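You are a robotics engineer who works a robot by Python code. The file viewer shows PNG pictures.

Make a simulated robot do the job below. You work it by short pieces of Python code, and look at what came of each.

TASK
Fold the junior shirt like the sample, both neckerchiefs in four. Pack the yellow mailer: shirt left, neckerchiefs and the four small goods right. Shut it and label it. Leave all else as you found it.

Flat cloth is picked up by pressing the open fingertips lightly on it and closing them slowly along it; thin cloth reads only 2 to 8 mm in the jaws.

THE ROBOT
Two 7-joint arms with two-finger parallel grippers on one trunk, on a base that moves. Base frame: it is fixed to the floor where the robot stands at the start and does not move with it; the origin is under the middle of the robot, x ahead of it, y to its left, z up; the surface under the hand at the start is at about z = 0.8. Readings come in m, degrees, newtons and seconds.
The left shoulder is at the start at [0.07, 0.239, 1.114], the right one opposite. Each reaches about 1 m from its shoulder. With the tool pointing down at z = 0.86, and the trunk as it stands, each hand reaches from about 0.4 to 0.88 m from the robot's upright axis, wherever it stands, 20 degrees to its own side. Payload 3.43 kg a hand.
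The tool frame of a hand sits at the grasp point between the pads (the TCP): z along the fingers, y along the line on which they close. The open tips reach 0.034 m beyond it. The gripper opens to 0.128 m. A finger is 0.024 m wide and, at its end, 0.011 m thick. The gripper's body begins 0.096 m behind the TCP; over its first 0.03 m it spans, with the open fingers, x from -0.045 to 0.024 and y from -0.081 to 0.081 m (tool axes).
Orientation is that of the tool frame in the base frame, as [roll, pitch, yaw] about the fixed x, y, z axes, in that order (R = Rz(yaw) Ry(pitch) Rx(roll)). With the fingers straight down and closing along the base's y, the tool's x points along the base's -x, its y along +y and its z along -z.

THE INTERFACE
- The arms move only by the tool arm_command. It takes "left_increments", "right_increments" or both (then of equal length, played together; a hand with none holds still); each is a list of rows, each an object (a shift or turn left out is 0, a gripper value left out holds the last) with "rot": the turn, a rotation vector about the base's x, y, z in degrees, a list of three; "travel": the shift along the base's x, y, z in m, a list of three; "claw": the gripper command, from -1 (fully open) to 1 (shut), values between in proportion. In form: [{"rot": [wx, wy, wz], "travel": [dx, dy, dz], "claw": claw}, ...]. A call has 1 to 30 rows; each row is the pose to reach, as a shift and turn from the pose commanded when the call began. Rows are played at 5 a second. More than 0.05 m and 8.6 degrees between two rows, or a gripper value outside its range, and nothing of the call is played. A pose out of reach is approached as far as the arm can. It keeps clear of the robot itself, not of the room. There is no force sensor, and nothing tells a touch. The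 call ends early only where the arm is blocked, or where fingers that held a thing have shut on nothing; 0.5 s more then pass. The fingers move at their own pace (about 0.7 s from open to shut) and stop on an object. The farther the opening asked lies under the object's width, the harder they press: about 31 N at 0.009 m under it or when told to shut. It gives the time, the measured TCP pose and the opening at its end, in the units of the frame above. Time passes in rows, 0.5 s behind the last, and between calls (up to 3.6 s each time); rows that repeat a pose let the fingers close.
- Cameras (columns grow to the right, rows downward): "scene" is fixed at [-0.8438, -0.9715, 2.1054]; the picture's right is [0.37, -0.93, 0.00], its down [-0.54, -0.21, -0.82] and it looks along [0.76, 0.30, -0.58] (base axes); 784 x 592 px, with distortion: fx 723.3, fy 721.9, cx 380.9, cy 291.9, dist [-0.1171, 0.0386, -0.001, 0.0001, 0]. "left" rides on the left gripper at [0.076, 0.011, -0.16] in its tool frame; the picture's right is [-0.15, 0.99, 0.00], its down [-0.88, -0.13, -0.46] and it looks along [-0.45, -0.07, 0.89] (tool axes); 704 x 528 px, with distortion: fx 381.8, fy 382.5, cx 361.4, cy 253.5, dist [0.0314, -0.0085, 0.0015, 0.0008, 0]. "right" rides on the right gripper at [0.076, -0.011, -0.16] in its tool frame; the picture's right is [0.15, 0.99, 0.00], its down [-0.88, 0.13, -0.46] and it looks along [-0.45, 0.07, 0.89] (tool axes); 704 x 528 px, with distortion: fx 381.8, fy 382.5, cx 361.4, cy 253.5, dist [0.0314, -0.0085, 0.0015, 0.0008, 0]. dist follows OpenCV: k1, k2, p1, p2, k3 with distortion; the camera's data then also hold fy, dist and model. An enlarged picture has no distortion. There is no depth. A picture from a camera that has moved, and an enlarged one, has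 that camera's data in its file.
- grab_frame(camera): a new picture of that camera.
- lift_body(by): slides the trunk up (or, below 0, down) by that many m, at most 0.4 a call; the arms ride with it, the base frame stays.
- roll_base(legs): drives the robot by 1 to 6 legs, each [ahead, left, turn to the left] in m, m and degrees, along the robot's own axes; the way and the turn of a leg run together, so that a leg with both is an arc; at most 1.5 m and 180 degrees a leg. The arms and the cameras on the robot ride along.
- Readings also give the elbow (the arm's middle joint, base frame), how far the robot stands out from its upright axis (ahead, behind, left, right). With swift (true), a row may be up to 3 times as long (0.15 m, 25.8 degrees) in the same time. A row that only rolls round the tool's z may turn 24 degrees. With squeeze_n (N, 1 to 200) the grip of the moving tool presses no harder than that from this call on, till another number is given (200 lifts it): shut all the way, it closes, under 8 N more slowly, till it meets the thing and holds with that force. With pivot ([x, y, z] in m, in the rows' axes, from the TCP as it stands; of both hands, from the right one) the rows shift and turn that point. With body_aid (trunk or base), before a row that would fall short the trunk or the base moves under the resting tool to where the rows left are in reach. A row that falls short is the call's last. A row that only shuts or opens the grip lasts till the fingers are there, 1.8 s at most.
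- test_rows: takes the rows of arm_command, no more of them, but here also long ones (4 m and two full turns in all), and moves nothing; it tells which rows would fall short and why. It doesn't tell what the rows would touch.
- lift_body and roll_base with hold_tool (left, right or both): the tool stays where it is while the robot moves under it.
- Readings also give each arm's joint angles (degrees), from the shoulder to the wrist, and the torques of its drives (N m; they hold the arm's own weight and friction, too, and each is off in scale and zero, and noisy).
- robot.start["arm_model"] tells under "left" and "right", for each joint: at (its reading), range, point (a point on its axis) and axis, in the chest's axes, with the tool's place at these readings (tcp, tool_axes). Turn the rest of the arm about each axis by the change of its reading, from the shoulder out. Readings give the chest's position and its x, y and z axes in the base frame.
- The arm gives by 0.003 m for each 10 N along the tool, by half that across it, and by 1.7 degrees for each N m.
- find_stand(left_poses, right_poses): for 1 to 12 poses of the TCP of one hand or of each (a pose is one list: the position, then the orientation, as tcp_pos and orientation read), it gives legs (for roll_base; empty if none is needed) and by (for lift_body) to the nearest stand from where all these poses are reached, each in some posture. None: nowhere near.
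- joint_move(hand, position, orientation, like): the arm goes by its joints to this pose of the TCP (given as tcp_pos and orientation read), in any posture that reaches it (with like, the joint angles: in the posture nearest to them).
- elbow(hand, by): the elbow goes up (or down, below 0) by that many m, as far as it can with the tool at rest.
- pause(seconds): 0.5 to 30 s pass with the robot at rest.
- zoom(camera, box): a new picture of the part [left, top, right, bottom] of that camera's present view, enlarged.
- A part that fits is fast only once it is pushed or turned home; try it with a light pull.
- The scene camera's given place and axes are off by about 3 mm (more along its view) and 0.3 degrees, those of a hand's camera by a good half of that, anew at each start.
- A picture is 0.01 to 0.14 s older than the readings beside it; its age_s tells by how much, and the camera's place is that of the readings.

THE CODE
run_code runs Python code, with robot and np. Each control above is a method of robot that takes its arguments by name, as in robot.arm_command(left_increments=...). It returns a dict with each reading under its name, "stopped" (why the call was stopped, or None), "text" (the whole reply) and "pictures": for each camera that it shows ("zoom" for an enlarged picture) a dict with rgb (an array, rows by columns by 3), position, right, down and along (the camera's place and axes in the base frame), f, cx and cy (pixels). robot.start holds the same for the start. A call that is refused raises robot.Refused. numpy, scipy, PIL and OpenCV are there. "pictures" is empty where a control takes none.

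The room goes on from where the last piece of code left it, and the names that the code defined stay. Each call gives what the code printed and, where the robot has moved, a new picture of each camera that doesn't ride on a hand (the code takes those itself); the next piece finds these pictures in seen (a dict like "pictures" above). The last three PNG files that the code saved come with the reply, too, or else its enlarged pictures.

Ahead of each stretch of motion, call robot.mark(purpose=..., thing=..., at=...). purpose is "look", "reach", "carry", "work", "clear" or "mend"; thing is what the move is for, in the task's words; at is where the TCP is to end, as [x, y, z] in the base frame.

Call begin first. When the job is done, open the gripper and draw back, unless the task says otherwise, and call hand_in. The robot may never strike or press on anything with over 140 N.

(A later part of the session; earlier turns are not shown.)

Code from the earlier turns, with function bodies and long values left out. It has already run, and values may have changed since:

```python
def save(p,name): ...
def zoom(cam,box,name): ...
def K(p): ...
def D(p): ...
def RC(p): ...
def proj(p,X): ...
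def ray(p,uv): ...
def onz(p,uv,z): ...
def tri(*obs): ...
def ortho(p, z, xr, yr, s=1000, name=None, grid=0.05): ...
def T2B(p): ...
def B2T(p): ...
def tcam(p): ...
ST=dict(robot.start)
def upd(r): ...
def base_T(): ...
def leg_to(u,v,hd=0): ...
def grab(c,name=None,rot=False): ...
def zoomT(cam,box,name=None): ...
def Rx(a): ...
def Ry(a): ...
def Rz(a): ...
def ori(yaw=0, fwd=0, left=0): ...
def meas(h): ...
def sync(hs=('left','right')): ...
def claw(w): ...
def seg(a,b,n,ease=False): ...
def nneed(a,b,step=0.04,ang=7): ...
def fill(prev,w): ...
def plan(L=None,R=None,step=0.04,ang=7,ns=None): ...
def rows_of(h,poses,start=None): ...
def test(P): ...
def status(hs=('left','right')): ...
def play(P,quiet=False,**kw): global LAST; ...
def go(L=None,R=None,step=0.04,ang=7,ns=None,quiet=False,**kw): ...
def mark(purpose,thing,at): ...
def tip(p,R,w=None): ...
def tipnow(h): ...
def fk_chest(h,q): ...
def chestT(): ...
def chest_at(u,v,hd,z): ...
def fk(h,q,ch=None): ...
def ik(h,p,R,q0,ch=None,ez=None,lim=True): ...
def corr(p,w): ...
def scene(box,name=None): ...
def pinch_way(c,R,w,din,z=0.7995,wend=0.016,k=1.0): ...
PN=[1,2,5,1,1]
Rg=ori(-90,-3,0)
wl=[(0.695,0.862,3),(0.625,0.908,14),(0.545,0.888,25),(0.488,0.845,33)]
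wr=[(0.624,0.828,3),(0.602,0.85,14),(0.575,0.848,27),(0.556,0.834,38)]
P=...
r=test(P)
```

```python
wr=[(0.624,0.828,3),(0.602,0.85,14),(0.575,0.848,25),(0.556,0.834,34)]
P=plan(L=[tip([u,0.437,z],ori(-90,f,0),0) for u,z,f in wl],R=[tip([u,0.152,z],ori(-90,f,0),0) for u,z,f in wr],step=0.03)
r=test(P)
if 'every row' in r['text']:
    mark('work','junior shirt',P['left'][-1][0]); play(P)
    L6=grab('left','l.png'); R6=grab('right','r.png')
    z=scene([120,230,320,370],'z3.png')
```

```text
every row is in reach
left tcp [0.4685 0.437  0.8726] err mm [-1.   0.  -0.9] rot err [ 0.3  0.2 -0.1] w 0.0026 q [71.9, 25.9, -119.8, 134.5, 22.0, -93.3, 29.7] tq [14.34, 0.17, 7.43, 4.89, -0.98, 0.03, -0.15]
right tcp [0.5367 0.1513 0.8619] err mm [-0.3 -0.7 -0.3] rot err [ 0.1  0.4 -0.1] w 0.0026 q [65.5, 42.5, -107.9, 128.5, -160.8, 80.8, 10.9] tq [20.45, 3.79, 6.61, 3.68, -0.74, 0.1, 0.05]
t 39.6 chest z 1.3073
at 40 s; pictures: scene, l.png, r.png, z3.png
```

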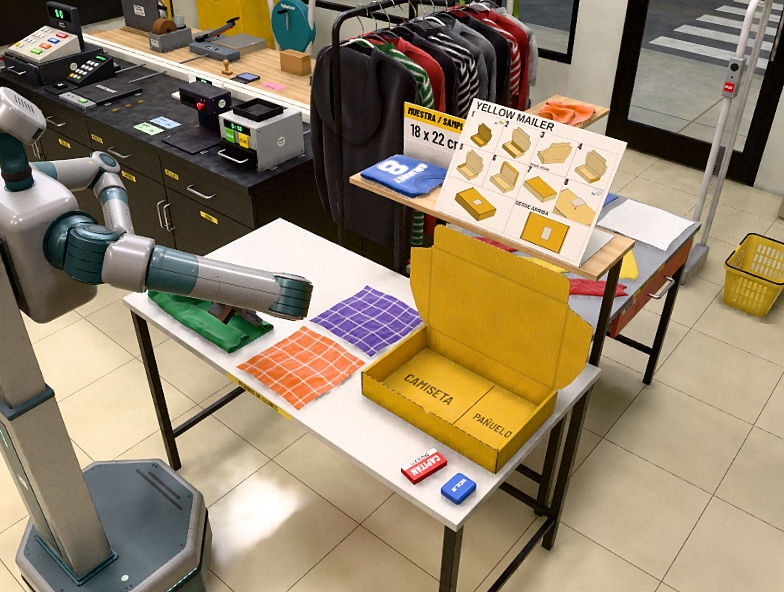

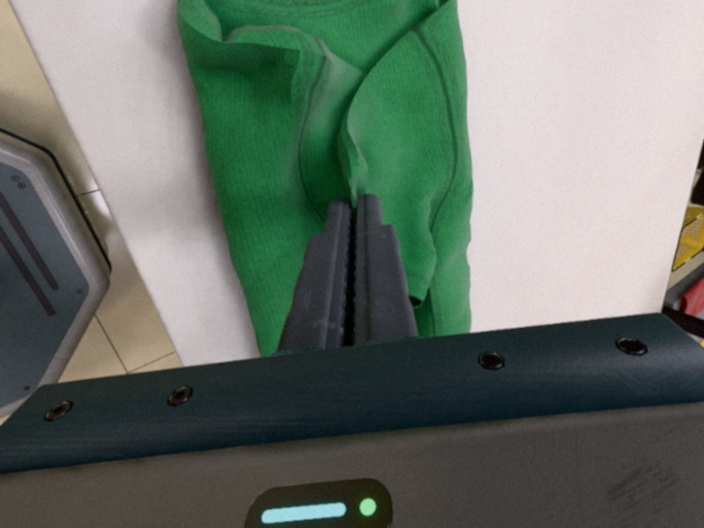

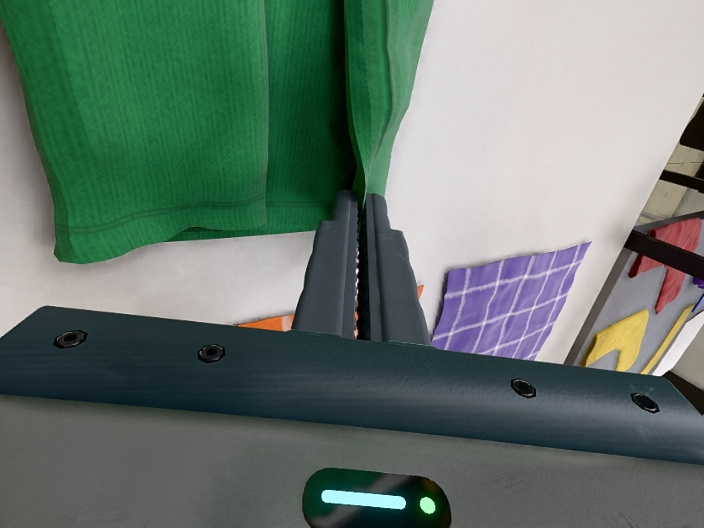

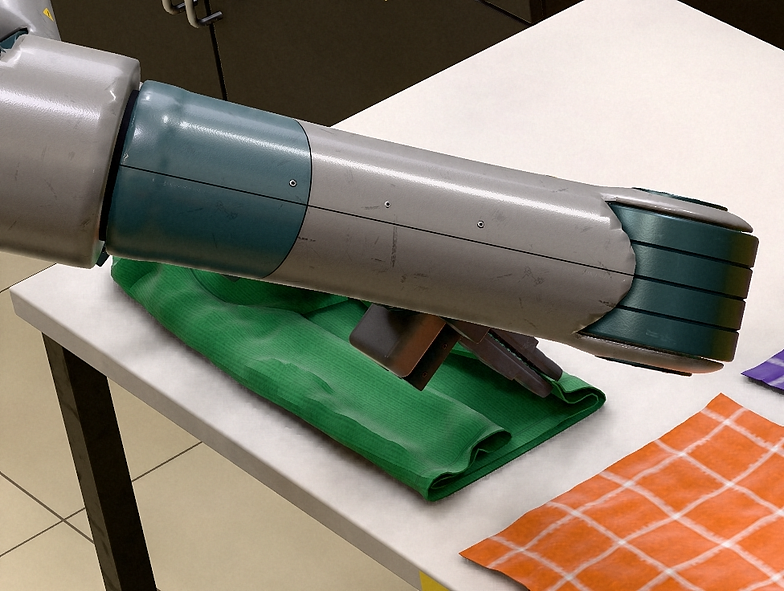

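```python
ortho(L6,0.812,(0.36,0.7),(0.1,0.62),1500,'o1.png',0.05);
ortho(R6,0.812,(0.36,0.7),(0.08,0.5),1500,'o2.png',0.05);
print(onz(z,(604,400),0.808),onz(z,(428,499),0.806))
z1=scene([215,295,290,355],'z1.png')
```

```text
[0.5882 0.1227 0.808 ] [0.4273 0.1353 0.806 ]
at 40 s; pictures: o1.png, o2.png, z1.png
```

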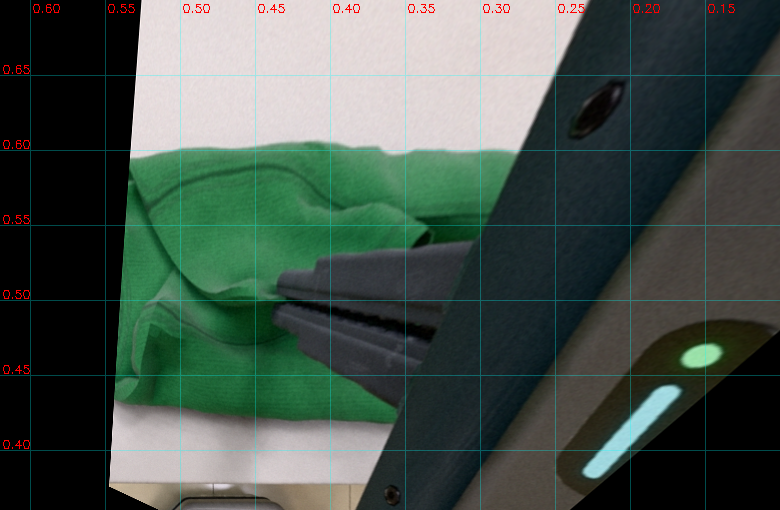

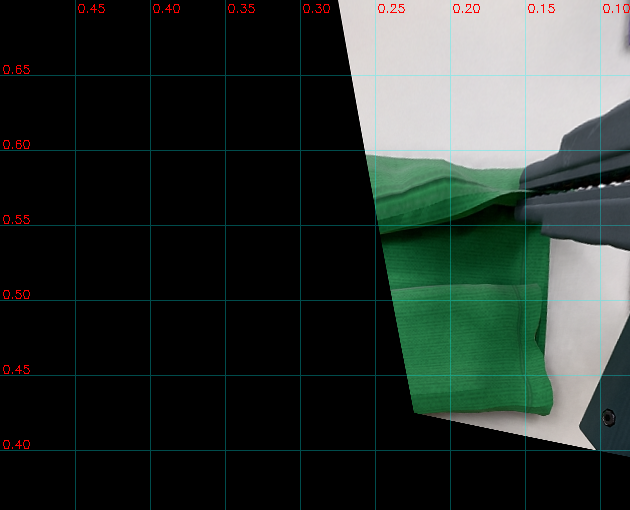

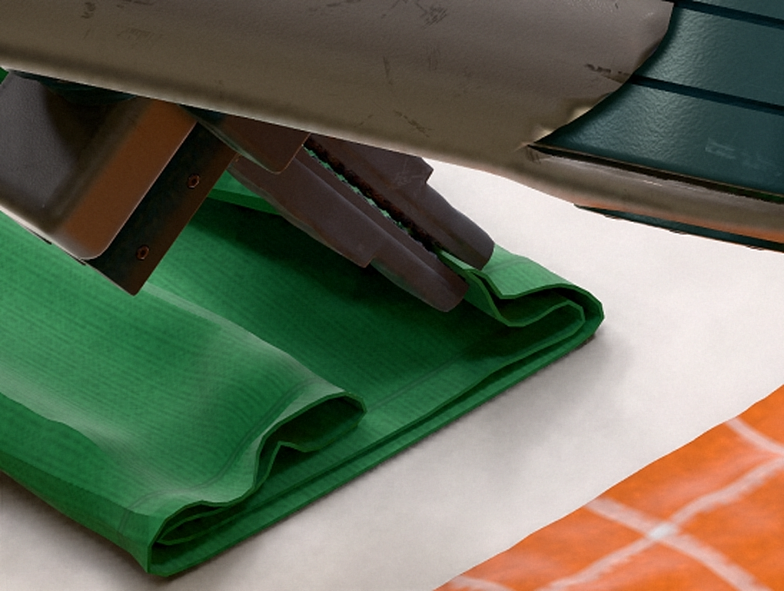

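```python
P=plan(L=[tip([0.484,0.437,0.845],ori(-90,33,0),0.03),tip([0.462,0.437,0.868],ori(-90,26,0),0.035),tip([0.47,0.45,0.91],ori(-90,12,0),0.04)],
       R=[tip([0.552,0.152,0.834],ori(-90,33,0),0.03),tip([0.528,0.152,0.858],ori(-90,27,0),0.035),tip([0.53,0.14,0.91],ori(-90,12,0),0.04)],ns=[2,2,0])
r=test(P)
if 'every row' in r['text']:
    mark('clear','junior shirt',P['left'][-1][0]); play(P)
    L7=grab('left','l.png'); R7=grab('right','r.png')
    z=scene([120,230,320,370],'z3.png')
```

```text
every row is in reach
left tcp [0.4623 0.4496 0.9417] err mm [-0.6 -0.4 -1.6] rot err [ 0.1  0.1 -0.3] w 0.0396 q [82.8, 32.0, -108.3, 134.5, 58.0, -82.3, 16.8] tq [14.76, -0.44, 7.99, 3.05, -0.79, 0.11, 0.03]
right tcp [0.5225 0.1391 0.9427] err mm [-0.4 -0.9 -0.6] rot err [0.1 0.3 0. ] w 0.0385 q [79.6, 45.3, -101.3, 128.1, -119.6, 79.3, -2.4] tq [21.33, 1.44, 7.77, 2.47, -0.27, 0.01, -0.04]
t 42.4 chest z 1.308
at 42 s; pictures: scene, l.png, r.png, z3.png
```

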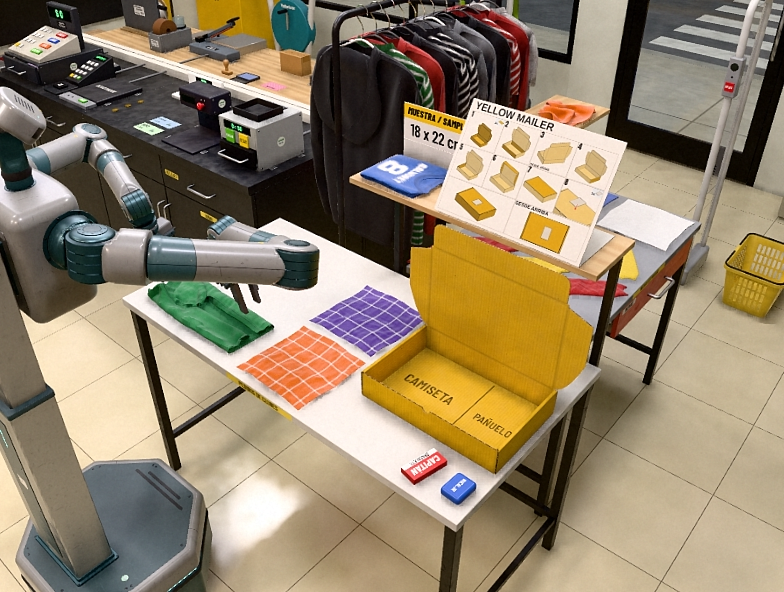

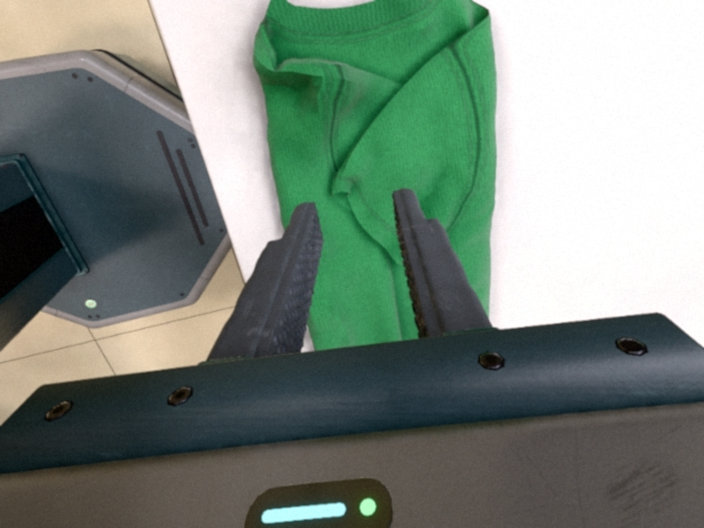

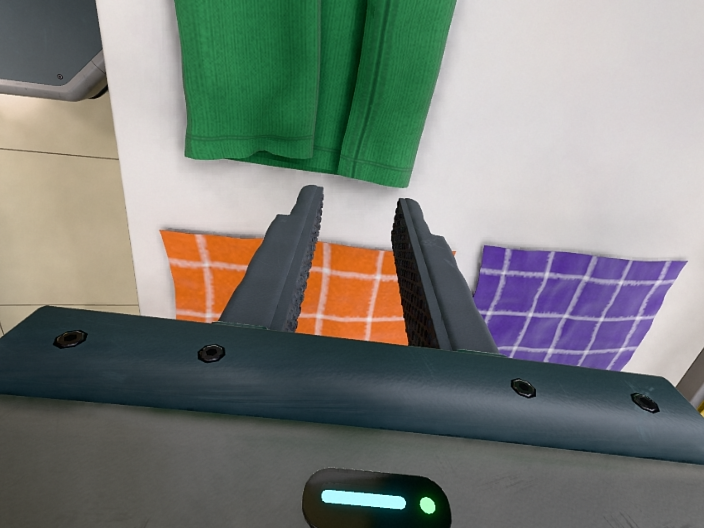

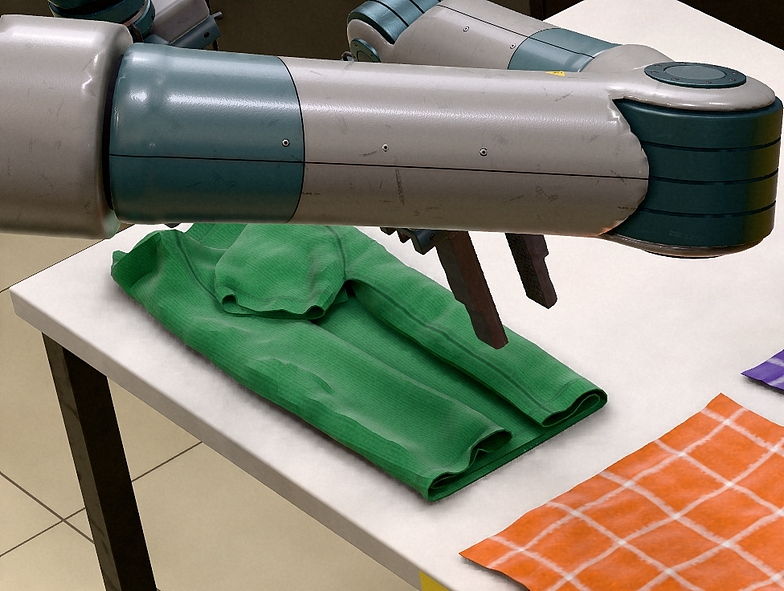

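```python
ortho(L7,0.812,(0.36,0.68),(0.3,0.62),2000,'o1.png',0.05);
ortho(R7,0.812,(0.36,0.68),(0.05,0.4),2000,'o2.png',0.05);
z1=scene([138,265,228,330],'z1.png')
```

```text
at 42 s; pictures: o1.png, o2.png, z1.png
```

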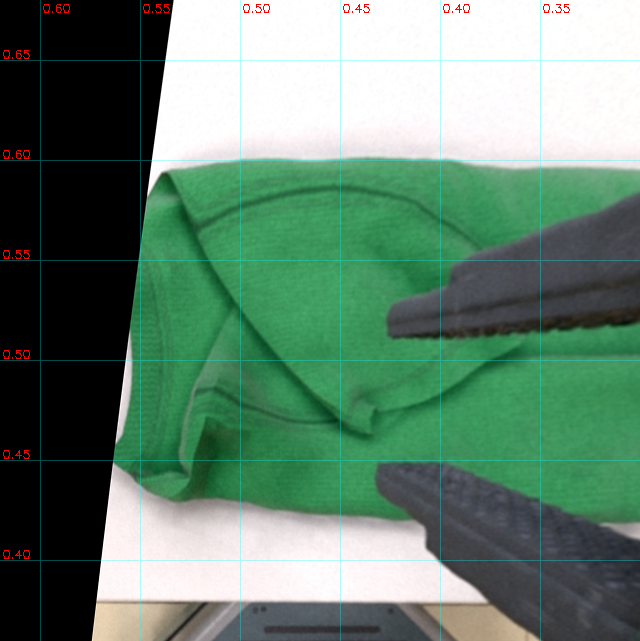

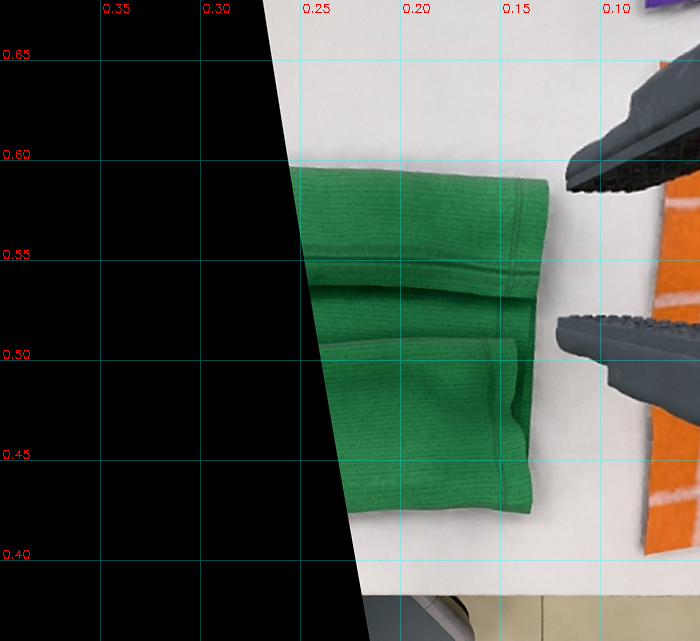

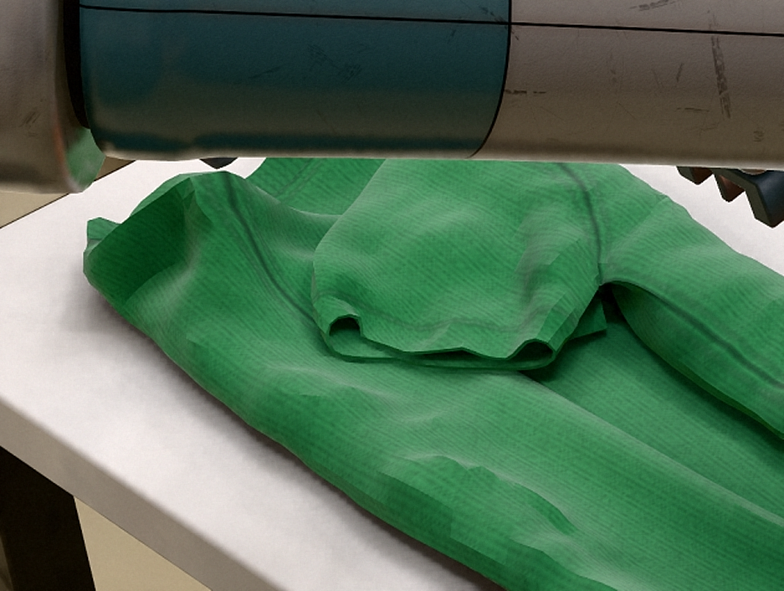

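```python
def oL(l): return ori(-180,-10,l)
def oR(l): return ori(0,10,l)
uL,uR=0.569,0.450
Lw=[tip([0.58,0.33,0.92],ori(-135,-4,3),0.055),tip([uL,0.15,0.875],oL(6),0.055),tip([uL,0.139,0.835],oL(6),0.055)]
Rw=[tip([0.47,0.13,0.90],ori(-45,11,3),0.055),tip([uR,0.145,0.865],oR(6),0.055),tip([uR,0.147,0.835],oR(6),0.055)]
P=plan(L=Lw,R=Rw,ang=8,ns=[0,0,2]); r=test(P)
arc=[(0.19,0.87,2),(0.26,0.928,-6),(0.35,0.948,-14),(0.44,0.915,-22),(0.503,0.858,-30)]
P2=plan(L=Lw+[tip([uL,v,z],oL(l),0) for v,z,l in arc],R=Rw+[tip([uR,v,z],oR(l),0) for v,z,l in arc],ang=8); r=test(P2)
```

```text
every row is in reach
right hand would fall short: row 28 (row 28: the arm would meet the robot's body; short by 0.022 m and 2.0 degrees; no clear posture reaches the last pose from here; it does with the base 0.071 m ahead and 0.071 to the left and the trunk moved by 0.15; with body_aid the robot looks for a place from which the rows are in reach)
at 42 s; pictures: scene
```

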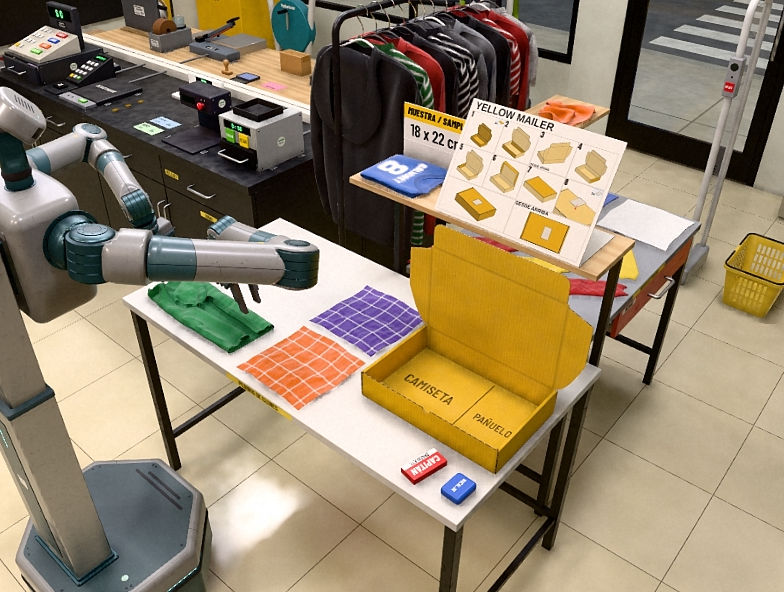

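```python
def segdist(a,b,c,d):
    t=np.linspace(0,1,12)[:,None]; A=a+(b-a)*t; C=c+(d-c)*t
    return np.linalg.norm(A[:,None]-C[None],axis=2).min()
def caps(h,q,ch=None):
    p,R,pts=fk(h,q,ch); sy=1 if h=='left' else -1
    b=p-R[:,2]*0.125-R[:,0]*0.01
    return {'upper':(pts[1],pts[3],0.06),'fore':(pts[3],pts[5],0.05),'wrist':(pts[5],p-R[:,2]*0.16,0.048),'body':(b-R[:,1]*0.055,b+R[:,1]*0.055,0.04),
            'cam':(p+R@[0.076,0.011*sy,-0.17],p+R@[0.08,0.011*sy,-0.19],0.028),'fing':(p+R[:,2]*0.03,p-R[:,2]*0.1,0.018)}
def simulate(P,ch=None,q0=None,every=2,verbose=True):
    q=q0 or {h:np.array(ST[h+'_joint angles'],float) for h in('left','right')}; q=dict(q)
    n=len(list(P.values())[0]); out=[]
    for i in list(range(every-1,n-1,every))+[n-1]:
        es=[]
        for h in P:
            q[h],e,ea,pts=ik(h,P[h][i][0],P[h][i][1],q[h],ch); es.append(round(e*1000))
        cl,cr=caps('left',q['left'],ch),caps('right',q['right'],ch)
        d=min((segdist(a[0],a[1],b[0],b[1])-a[2]-b[2],ka,kb) for ka,a in cl.items() for kb,b in cr.items())
        out.append((i,d,es,dict(q)))
        if verbose: print(i,'gap %.3f'%d[0],d[1:],es,np.round(q['left']),np.round(q['right']))
    return out
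arc=[(0.19,0.87,2),(0.26,0.928,-4),(0.35,0.948,-10),(0.44,0.915,-16),(0.503,0.858,-21)]
P2=plan(L=Lw+[tip([uL,v,z],oL(l),0) for v,z,l in arc],R=Rw+[tip([uR,v,z],oR(l),0) for v,z,l in arc],ang=8); r=test(P2)
o=simulate(P2,every=3)
```

```text
every row is in reach
2 gap 0.138 ('wrist', 'cam') [0, 0] [  85.   24. -104.  115.   75.  -78.  -19.] [  81.   47. -106.  132. -122.   76.  -21.]
5 gap 0.105 ('body', 'body') [0, 0] [  84.   12. -100.   92.   87.  -82.  -55.] [  83.   49. -111.  136. -124.   73.  -40.]
8 gap 0.056 ('body', 'body') [0, 0] [  81.   -1. -100.   77.   90.  -84.  -79.] [  84.   48. -116.  136. -128.   69.  -59.]
11 gap 0.075 ('body', 'body') [0, 0] [  77.  -16. -100.   54.   91.  -87. -109.] [  85.   46. -122.  136. -131.   65.  -78.]
14 gap 0.075 ('body', 'body') [0, 0] [  76.  -13. -101.   58.   90.  -83. -108.] [  83.   40. -121.  134. -131.   68.  -74.]
17 gap 0.075 ('body', 'body') [0, 0] [  80.    3.  -97.   80.   92.  -82. -104.] [  89.   25. -115.  134. -118.   78.  -66.]
20 gap 0.075 ('body', 'body') [0, 0] [  81.   18.  -93.   93.   93.  -79. -106.] [  91.    9. -110.  125. -106.   85.  -62.]
23 gap 0.075 ('body', 'body') [0, 0] [  78.   32.  -92.  100.   93.  -75. -116.] [  88.   -6. -109.  108. -100.   90.  -65.]
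26 gap 0.071 ('fore', 'fore') [0, 0] [  72.   41.  -91.   98.   94.  -69. -129.] [  82.  -19. -111.   89. -101.   93.  -71.]
27 gap 0.065 ('fore', 'fore') [0, 0] [  70.   44.  -91.   96.   95.  -67. -134.] [  79.  -23. -113.   81. -101.   93.  -74.]
at 42 s; pictures: scene
```

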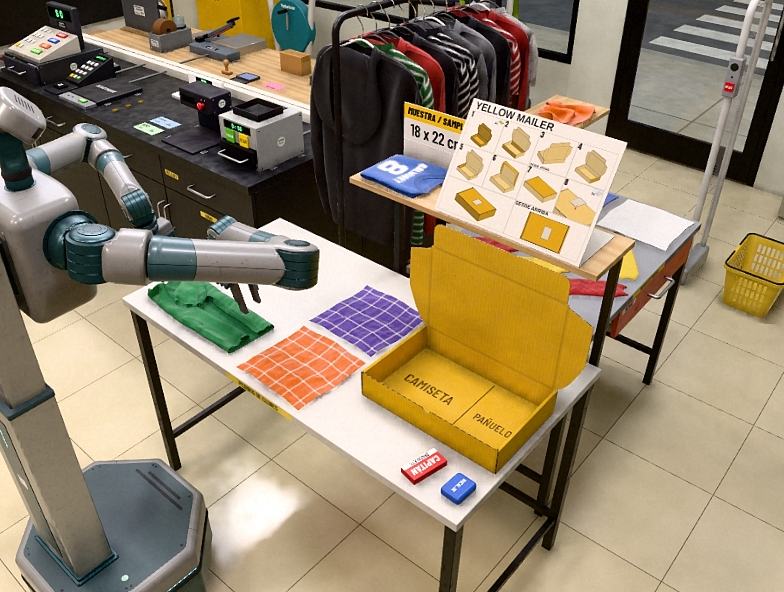

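```python
def oL(l): return ori(-180,-5,l)
def oR(l): return ori(0,5,l)
Lw=[tip([0.60,0.33,0.92],ori(-140,-4,3),0.055),tip([uL,0.16,0.875],oL(6),0.055),tip([uL,0.139,0.84],oL(6),0.055)]
Rw=[tip([0.47,0.13,0.90],ori(-42,9,3),0.055),tip([uR,0.145,0.865],oR(6),0.055),tip([uR,0.147,0.84],oR(6),0.055)]
P=plan(L=Lw,R=Rw,ang=8,ns=[0,0,2]); r=test(P)
o=simulate(P,every=2,verbose=False); print(min(x[1] for x in o))
if 'every row' in r['text'] and min(x[1][0] for x in o)>0.025:
    mark('reach','junior shirt',P['left'][-1][0]); play(P)
    L7=grab('left','l.png'); R7=grab('right','r.png')
    z=scene([150,200,350,370],'z3.png')
```

```text
every row is in reach
(np.float64(0.04270328541227731), 'body', 'body')
left tcp [0.5714 0.135  0.8722] err mm [-0.6 -0.4 -1.5] rot err [-0.  -0.2  0.1] w 0.0559 q [77.6, -17.4, -107.5, 57.0, 90.5, -79.0, -104.1] tq [18.58, -2.64, 8.06, 1.11, -0.29, 0.07, 0.03]
right tcp [0.4464 0.1415 0.873 ] err mm [-0.6 -2.  -0.7] rot err [-0.1  0.1  0. ] w 0.0533 q [81.1, 45.4, -118.4, 131.1, -125.1, 63.8, -84.3] tq [20.28, 1.4, 7.19, 3.6, -0.08, -0.17, -0.03]
t 46.7 chest z 1.3083
at 47 s; pictures: scene, l.png, r.png, z3.png
```

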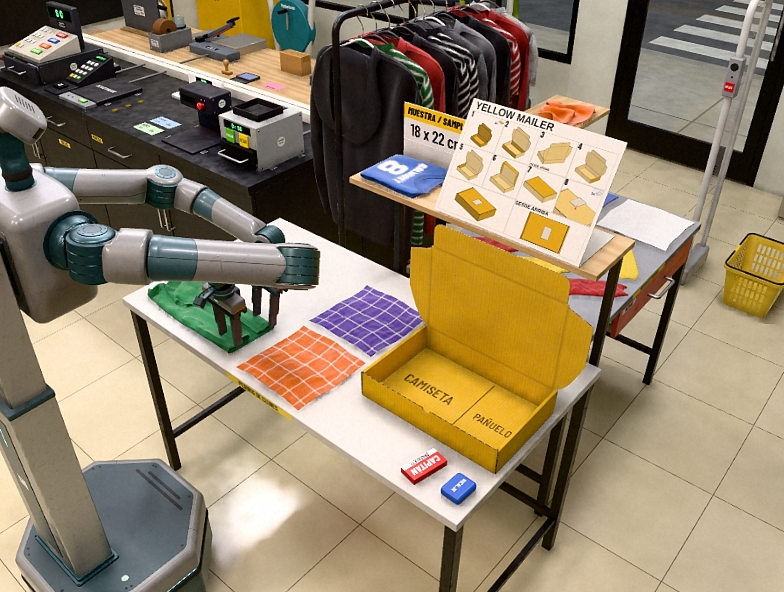

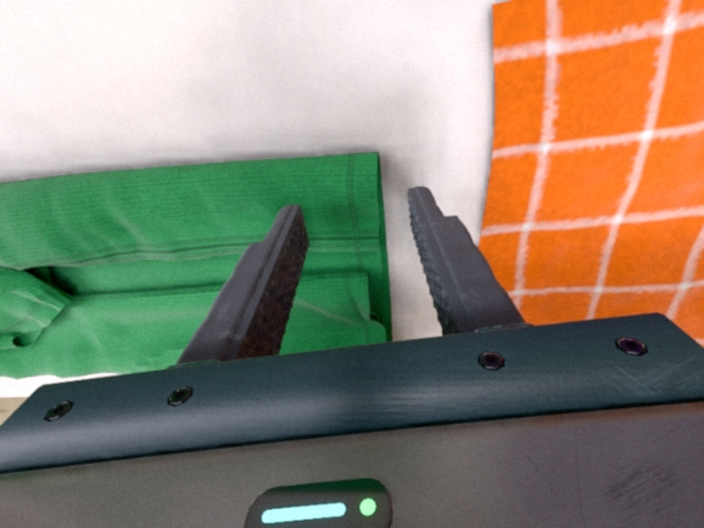

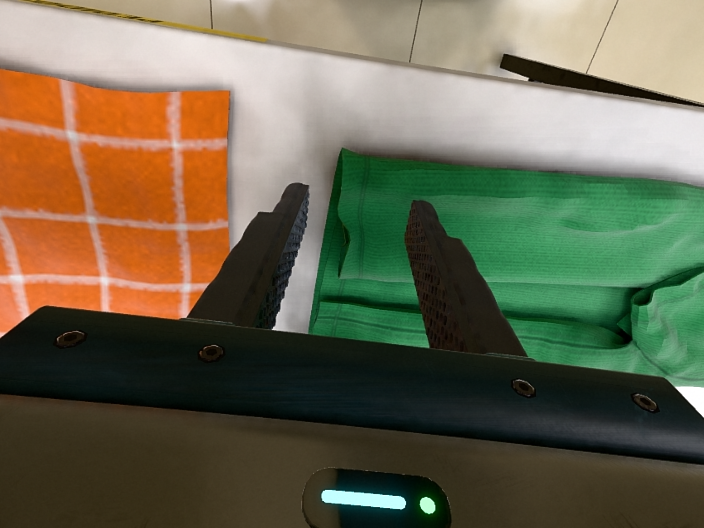

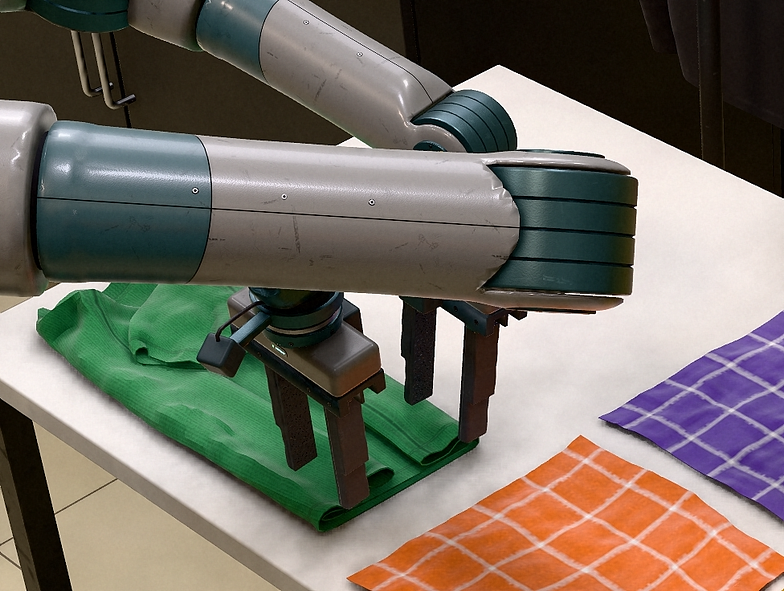

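```python
def pinch_way(c,R,w,din,z=0.7995,z2=0.799,wend=0.016,wf=0.006,k=1.0):
    d=np.array([din[0],din[1],0.])*k; a=np.array([c[0],c[1],z]); b=np.array([c[0],c[1],z2])
    return [tip(a+[0,0,0.008],R,w),tip(a,R,w),tip(b+d*(w-wend)/2,R,wend),tip(b+d*(w-wf)/2,R,0.0),(None,None,0.0)]
mark('work','junior shirt',[uL,0.165,0.834])
go(L=pinch_way([uL-0.002,0.139],oL(6),0.055,[0,1],0.803,0.801,0.018,0.008),R=pinch_way([uR+0.002,0.149],oR(6),0.055,[0,1],0.802,0.8,0.018,0.008),ns=[2,2,5,1,1])
zl=zoomT('left',[230,100,490,320],'z1.png'); zr=zoomT('right',[230,100,490,320],'z2.png')
z=scene([205,295,295,362],'z3.png')
```

```text
left tcp [0.5691 0.1563 0.8374] err mm [-0.8 -2.7  2.7] rot err [ 0.1 -0.4 -0.2] w 0.0067 q [74.7, -15.2, -108.9, 58.2, 87.8, -76.7, -104.4] tq [14.95, -1.31, 4.76, 0.77, -0.6, 0.05, 0.05]
right tcp [0.4489 0.1668 0.837 ] err mm [-0.2 -2.1  3.3] rot err [0.1 0.2 0.1] w 0.0081 q [77.0, 40.6, -118.8, 126.4, -128.4, 62.3, -82.0] tq [16.33, -0.03, 4.14, 2.61, 0.06, -0.46, 0.02]
t 49.3 chest z 1.3089
at 50 s; pictures: scene, z1.png, z2.png, z3.png
```

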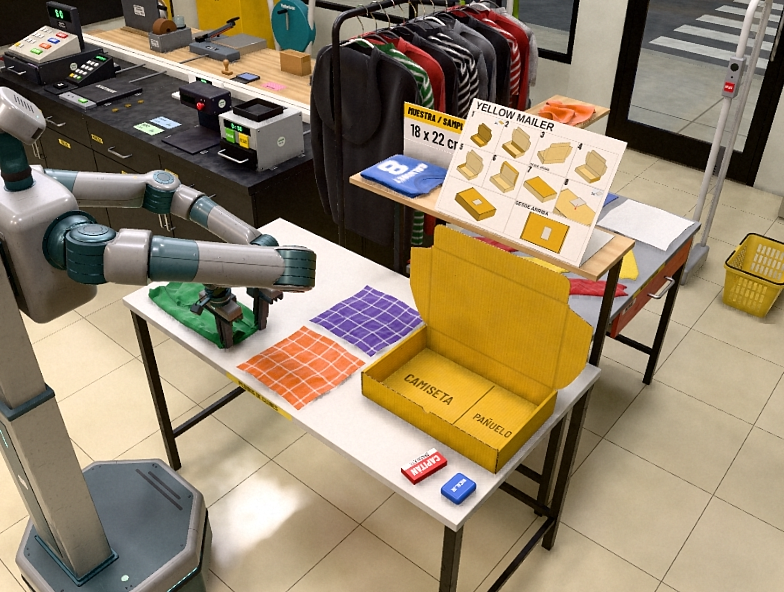

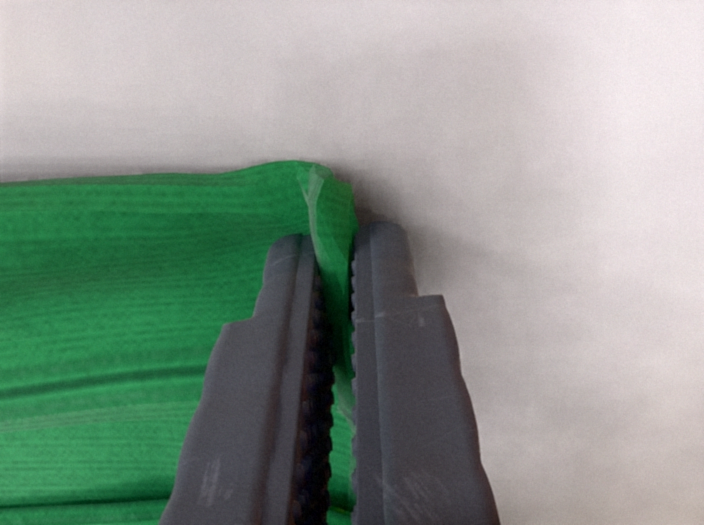

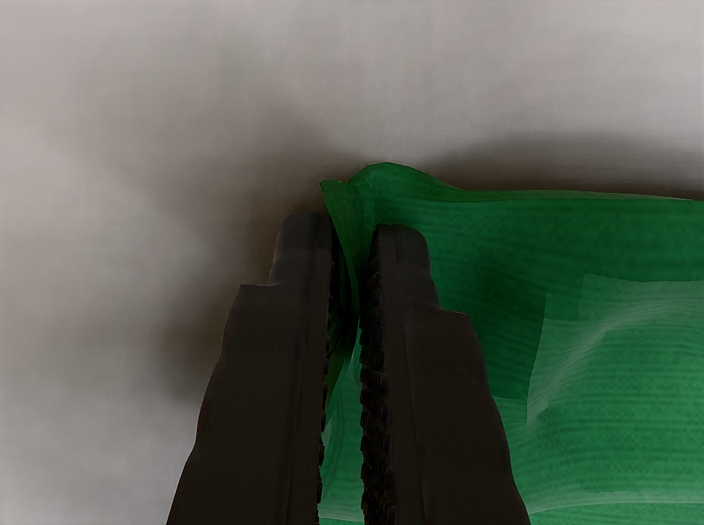

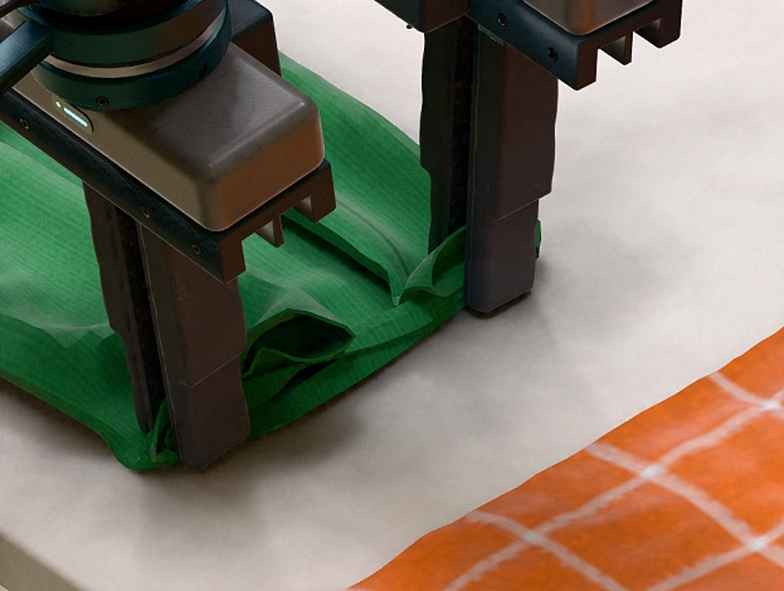

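```python
arc=[(0.19,0.868,2),(0.26,0.926,-4),(0.35,0.948,-10),(0.44,0.918,-17),(0.503,0.862,-24)]
dl=[-0.008,-0.005,0,0.002,0.003]
P=plan(L=[tip([uL-0.001,v+d,z],oL(l),0) for (v,z,l),d in zip(arc,dl)],R=[tip([uR+0.002,v,z],oR(l),0) for v,z,l in arc],step=0.032); r=test(P)
o=simulate(P,every=2,verbose=False); print(min(x[1] for x in o))
if 'every row' in r['text'] and min(x[1][0] for x in o)>0.02:
    mark('work','junior shirt',P['left'][-1][0]); play(P)
    L8=grab('left','l.png'); R8=grab('right','r.png')
    z=scene([120,230,280,350],'z3.png')
```

```text
every row is in reach
(np.float64(0.03219952895783937), 'fore', 'fore')
left tcp [0.5704 0.5199 0.8914] err mm [-0.5  0.1 -1.5] rot err [ 0.1 -0.3 -0.1] w 0.0056 q [74.6, 47.3, -99.4, 102.4, 94.6, -55.8, -132.0] tq [15.88, 1.46, 9.8, 2.74, -0.24, 0.53, 0.04]
right tcp [0.4479 0.5157 0.8923] err mm [-1.1 -1.  -0.6] rot err [-0.   0.2  0.2] w 0.0033 q [78.0, -23.1, -110.8, 76.4, -97.2, 96.4, -78.2] tq [22.48, -3.81, 8.1, 1.14, 0.12, 0.35, -0.01]
t 54.3 chest z 1.3081
at 55 s; pictures: scene, l.png, r.png, z3.png
```

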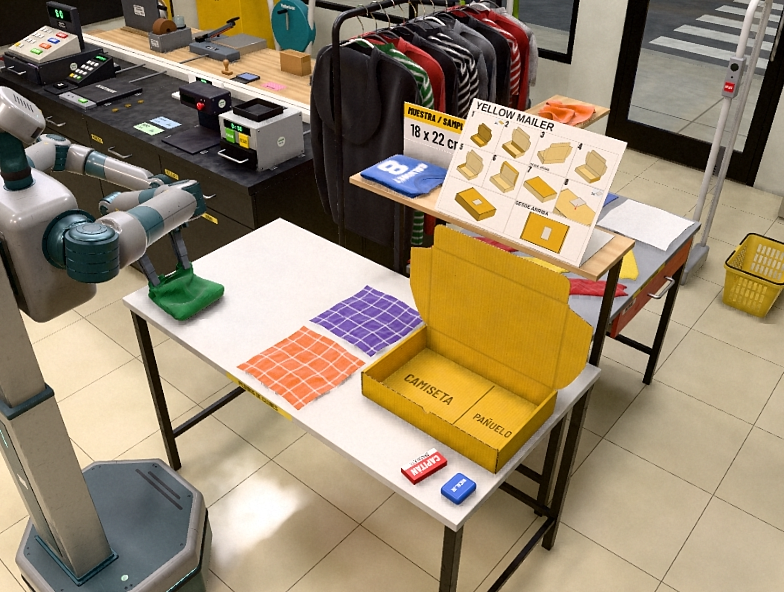

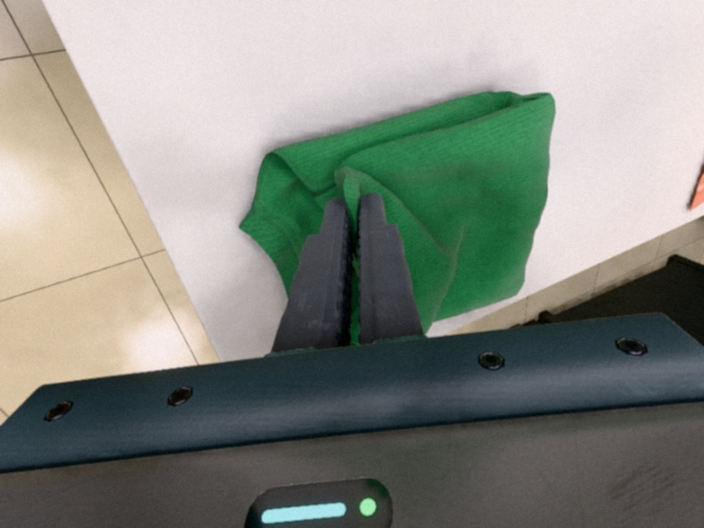

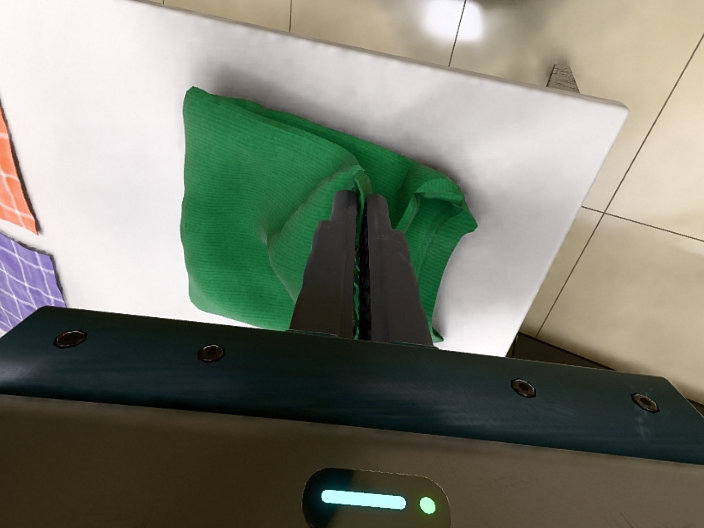

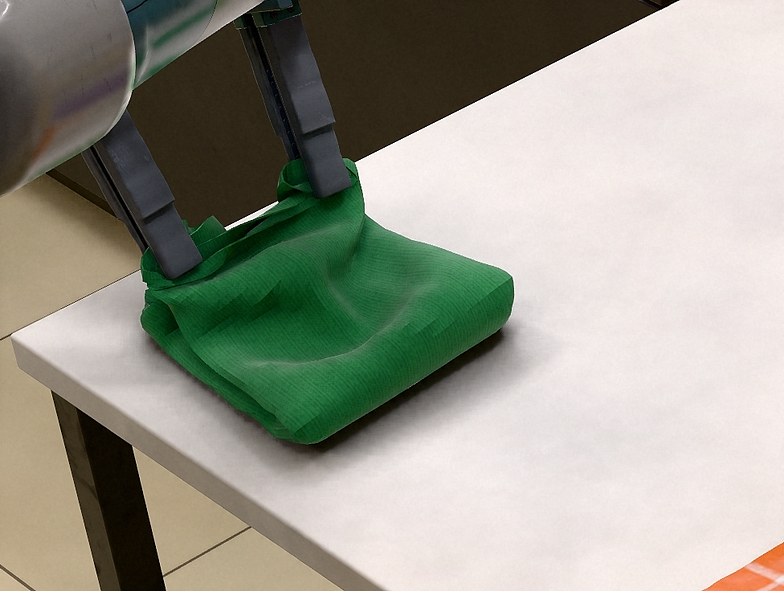

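```python
ortho(L8,0.815,(0.36,0.68),(0.28,0.62),2000,'o1.png',0.05);
ortho(R8,0.815,(0.36,0.68),(0.28,0.62),2000,'o2.png',0.05);
print(tri((L8,(552,95)),(R8,(190,300))),tri((L8,(523,290)),(R8,(190,89))),tri((L8,(238,229)),(R8,(443,341))))
```

```text
(array([0.5946, 0.3498, 0.8424]), [6.172407580094157, 4.468324375678599]) (array([0.421 , 0.3467, 0.8251]), [0.39905442476843506, 0.5373440544943281]) (array([0.5583, 0.5646, 0.8062]), [4.672283883188212, 3.8757350280503045])
at 55 s; pictures: o1.png, o2.png
```

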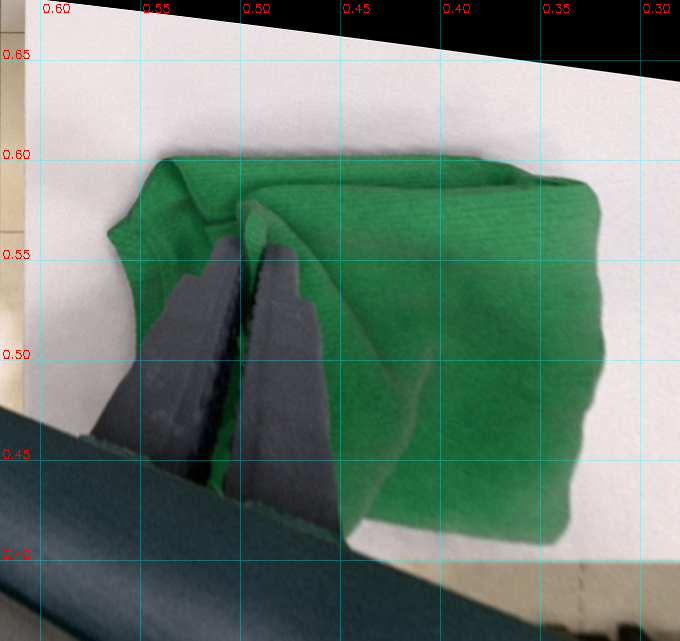

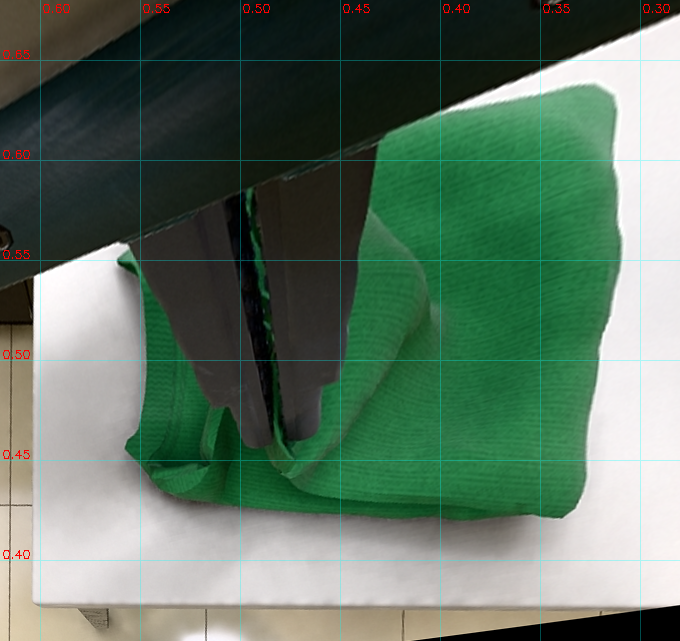

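```python
P=plan(L=[tip([0.572,0.516,0.848],oL(-24),0),tip([0.572,0.523,0.85],oL(-22),0.035),tip([0.575,0.545,0.875],oL(-14),0.04),tip([0.61,0.53,0.93],ori(-160,-4,-4),0.045)],
       R=[tip([0.45,0.514,0.848],oR(-24),0),tip([0.45,0.521,0.85],oR(-22),0.035),tip([0.45,0.541,0.875],oR(-14),0.04),tip([0.45,0.49,0.93],oR(-4),0.045)],ns=[2,2,2,0]); r=test(P)
o=simulate(P,every=2,verbose=False); print(min(x[1] for x in o))
if 'every row' in r['text'] and min(x[1][0] for x in o)>0.02:
    mark('clear','junior shirt',P['left'][-1][0]); play(P)
    L8=grab('left','l.png'); R8=grab('right','r.png')
    z=scene([120,245,260,350],'z3.png')
```

```text
every row is in reach
(np.float64(0.036022245956578186), 'fore', 'fore')
left tcp [0.6121 0.5316 0.9622] err mm [-0.3 -0.8 -1.6] rot err [ 0.1 -0.2 -0.2] w 0.0451 q [87.5, 39.0, -103.2, 100.7, 90.3, -74.2, -99.4] tq [17.66, -0.5, 9.92, 1.16, -0.28, 0.25, -0.04]
right tcp [0.4467 0.4902 0.9632] err mm [-0.3 -2.2 -0.6] rot err [-0.2  0.1  0.1] w 0.0437 q [74.0, -6.5, -91.9, 101.8, -109.3, 98.6, -72.2] tq [24.39, -3.42, 9.03, 1.5, 0.02, -0.03, -0.05]
t 60.3 chest z 1.3075
at 60 s; pictures: scene, l.png, r.png, z3.png
```

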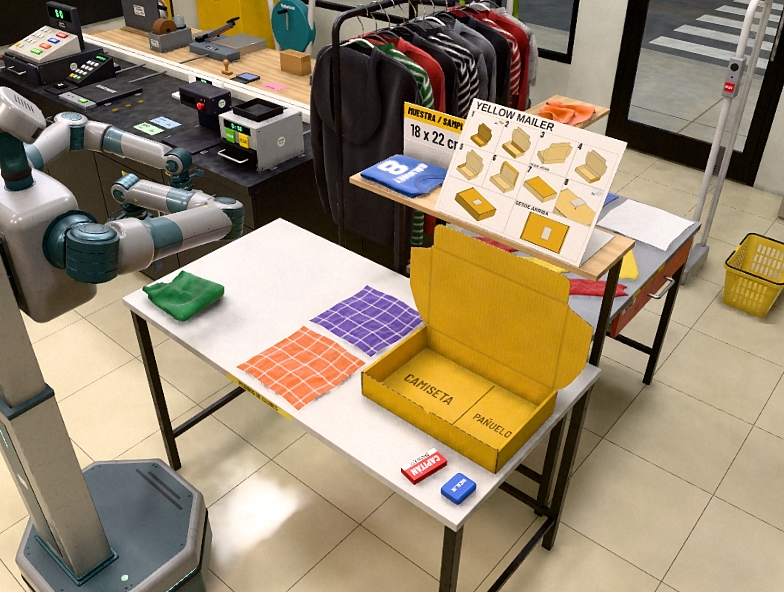

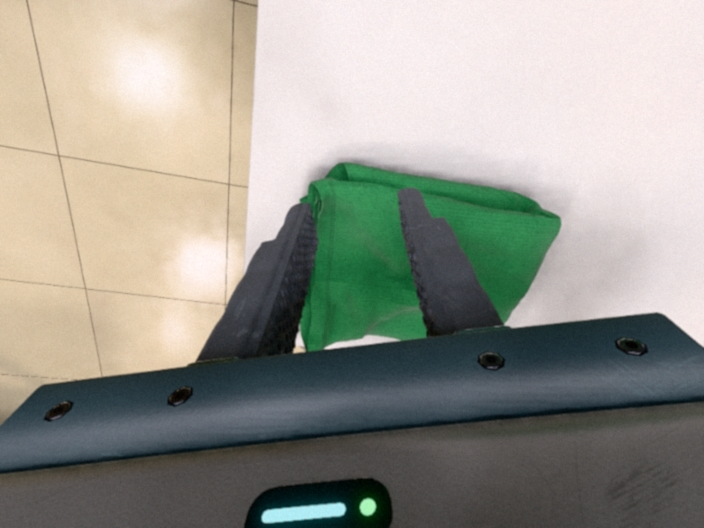

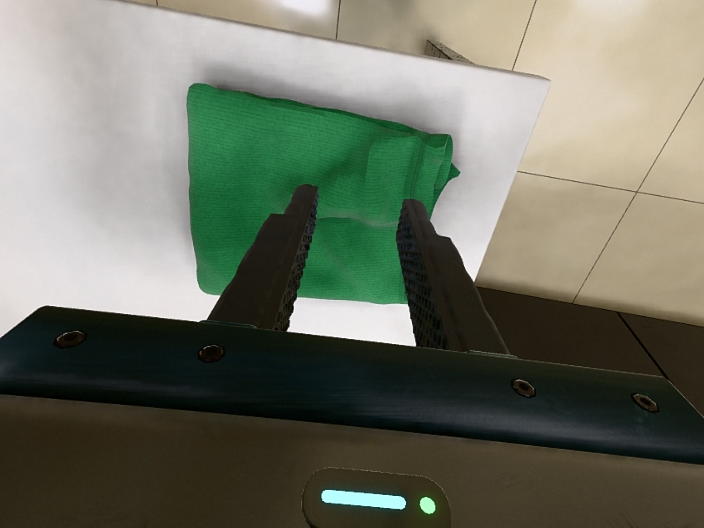

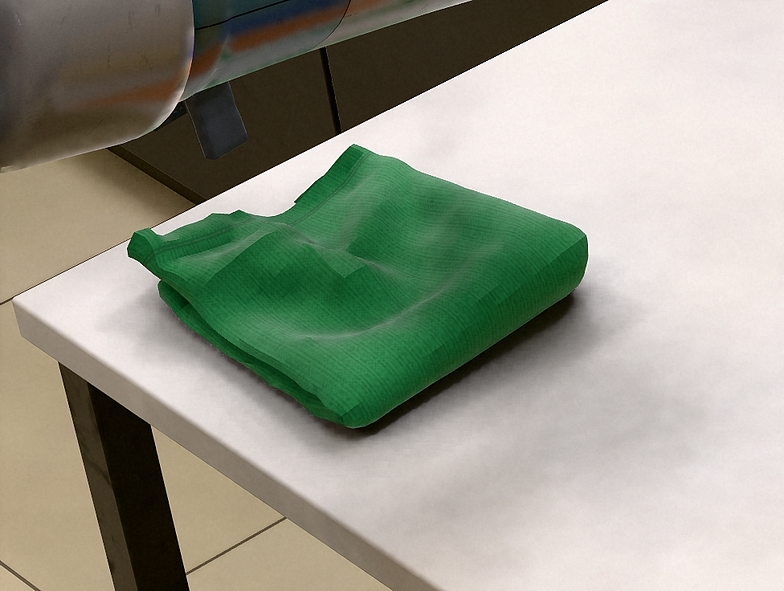

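```python
print(tri((L8,(560,219)),(R8,(202,292))),tri((z,(354,146)),(L8,(313,184))),tri((z,(133,236)),(R8,(449,136))),onz(R8,(459,173),0.806),onz(L8,(337,164),0.812))
mark('reach','neckerchiefs',[0.61,0.145,0.96])
r=upd(robot.roll_base(legs=[leg_to(0.03,-0.05,0)])); sync(); print(base_T()); status()
L9=grab('left','l.png'); R9=grab('right','r.png')
```

```text
(array([0.5952, 0.3537, 0.8447]), [3.6429937388237326, 3.113399537368291]) (array([0.5844, 0.5552, 0.825 ]), [4.225395961037079, 2.984854261822103]) (array([0.4218, 0.5332, 0.8537]), [7.721375271296456, 6.600964904279437]) [0.4566 0.5588 0.806 ] [0.5978 0.5399 0.812 ]
[ 0.032  -0.0485  0.3   ]
left tcp [0.62   0.1472 0.9624] err mm [0. 0. 0.] rot err [0. 0. 0.] w 0.0451 q [87.5, 39.0, -103.2, 100.7, 90.3, -74.2, -99.4] tq [17.96, 0.42, 9.71, 0.84, -0.32, 0.27, -0.1]
right tcp [0.4545 0.1063 0.963 ] err mm [0. 0. 0.] rot err [0. 0. 0.] w 0.0437 q [73.9, -6.5, -92.0, 101.9, -109.3, 98.6, -72.2] tq [23.58, -4.24, 9.48, 1.6, -0.01, -0.05, -0.1]
t 63.2 chest z 1.3075
at 63 s; pictures: scene, l.png, r.png
```

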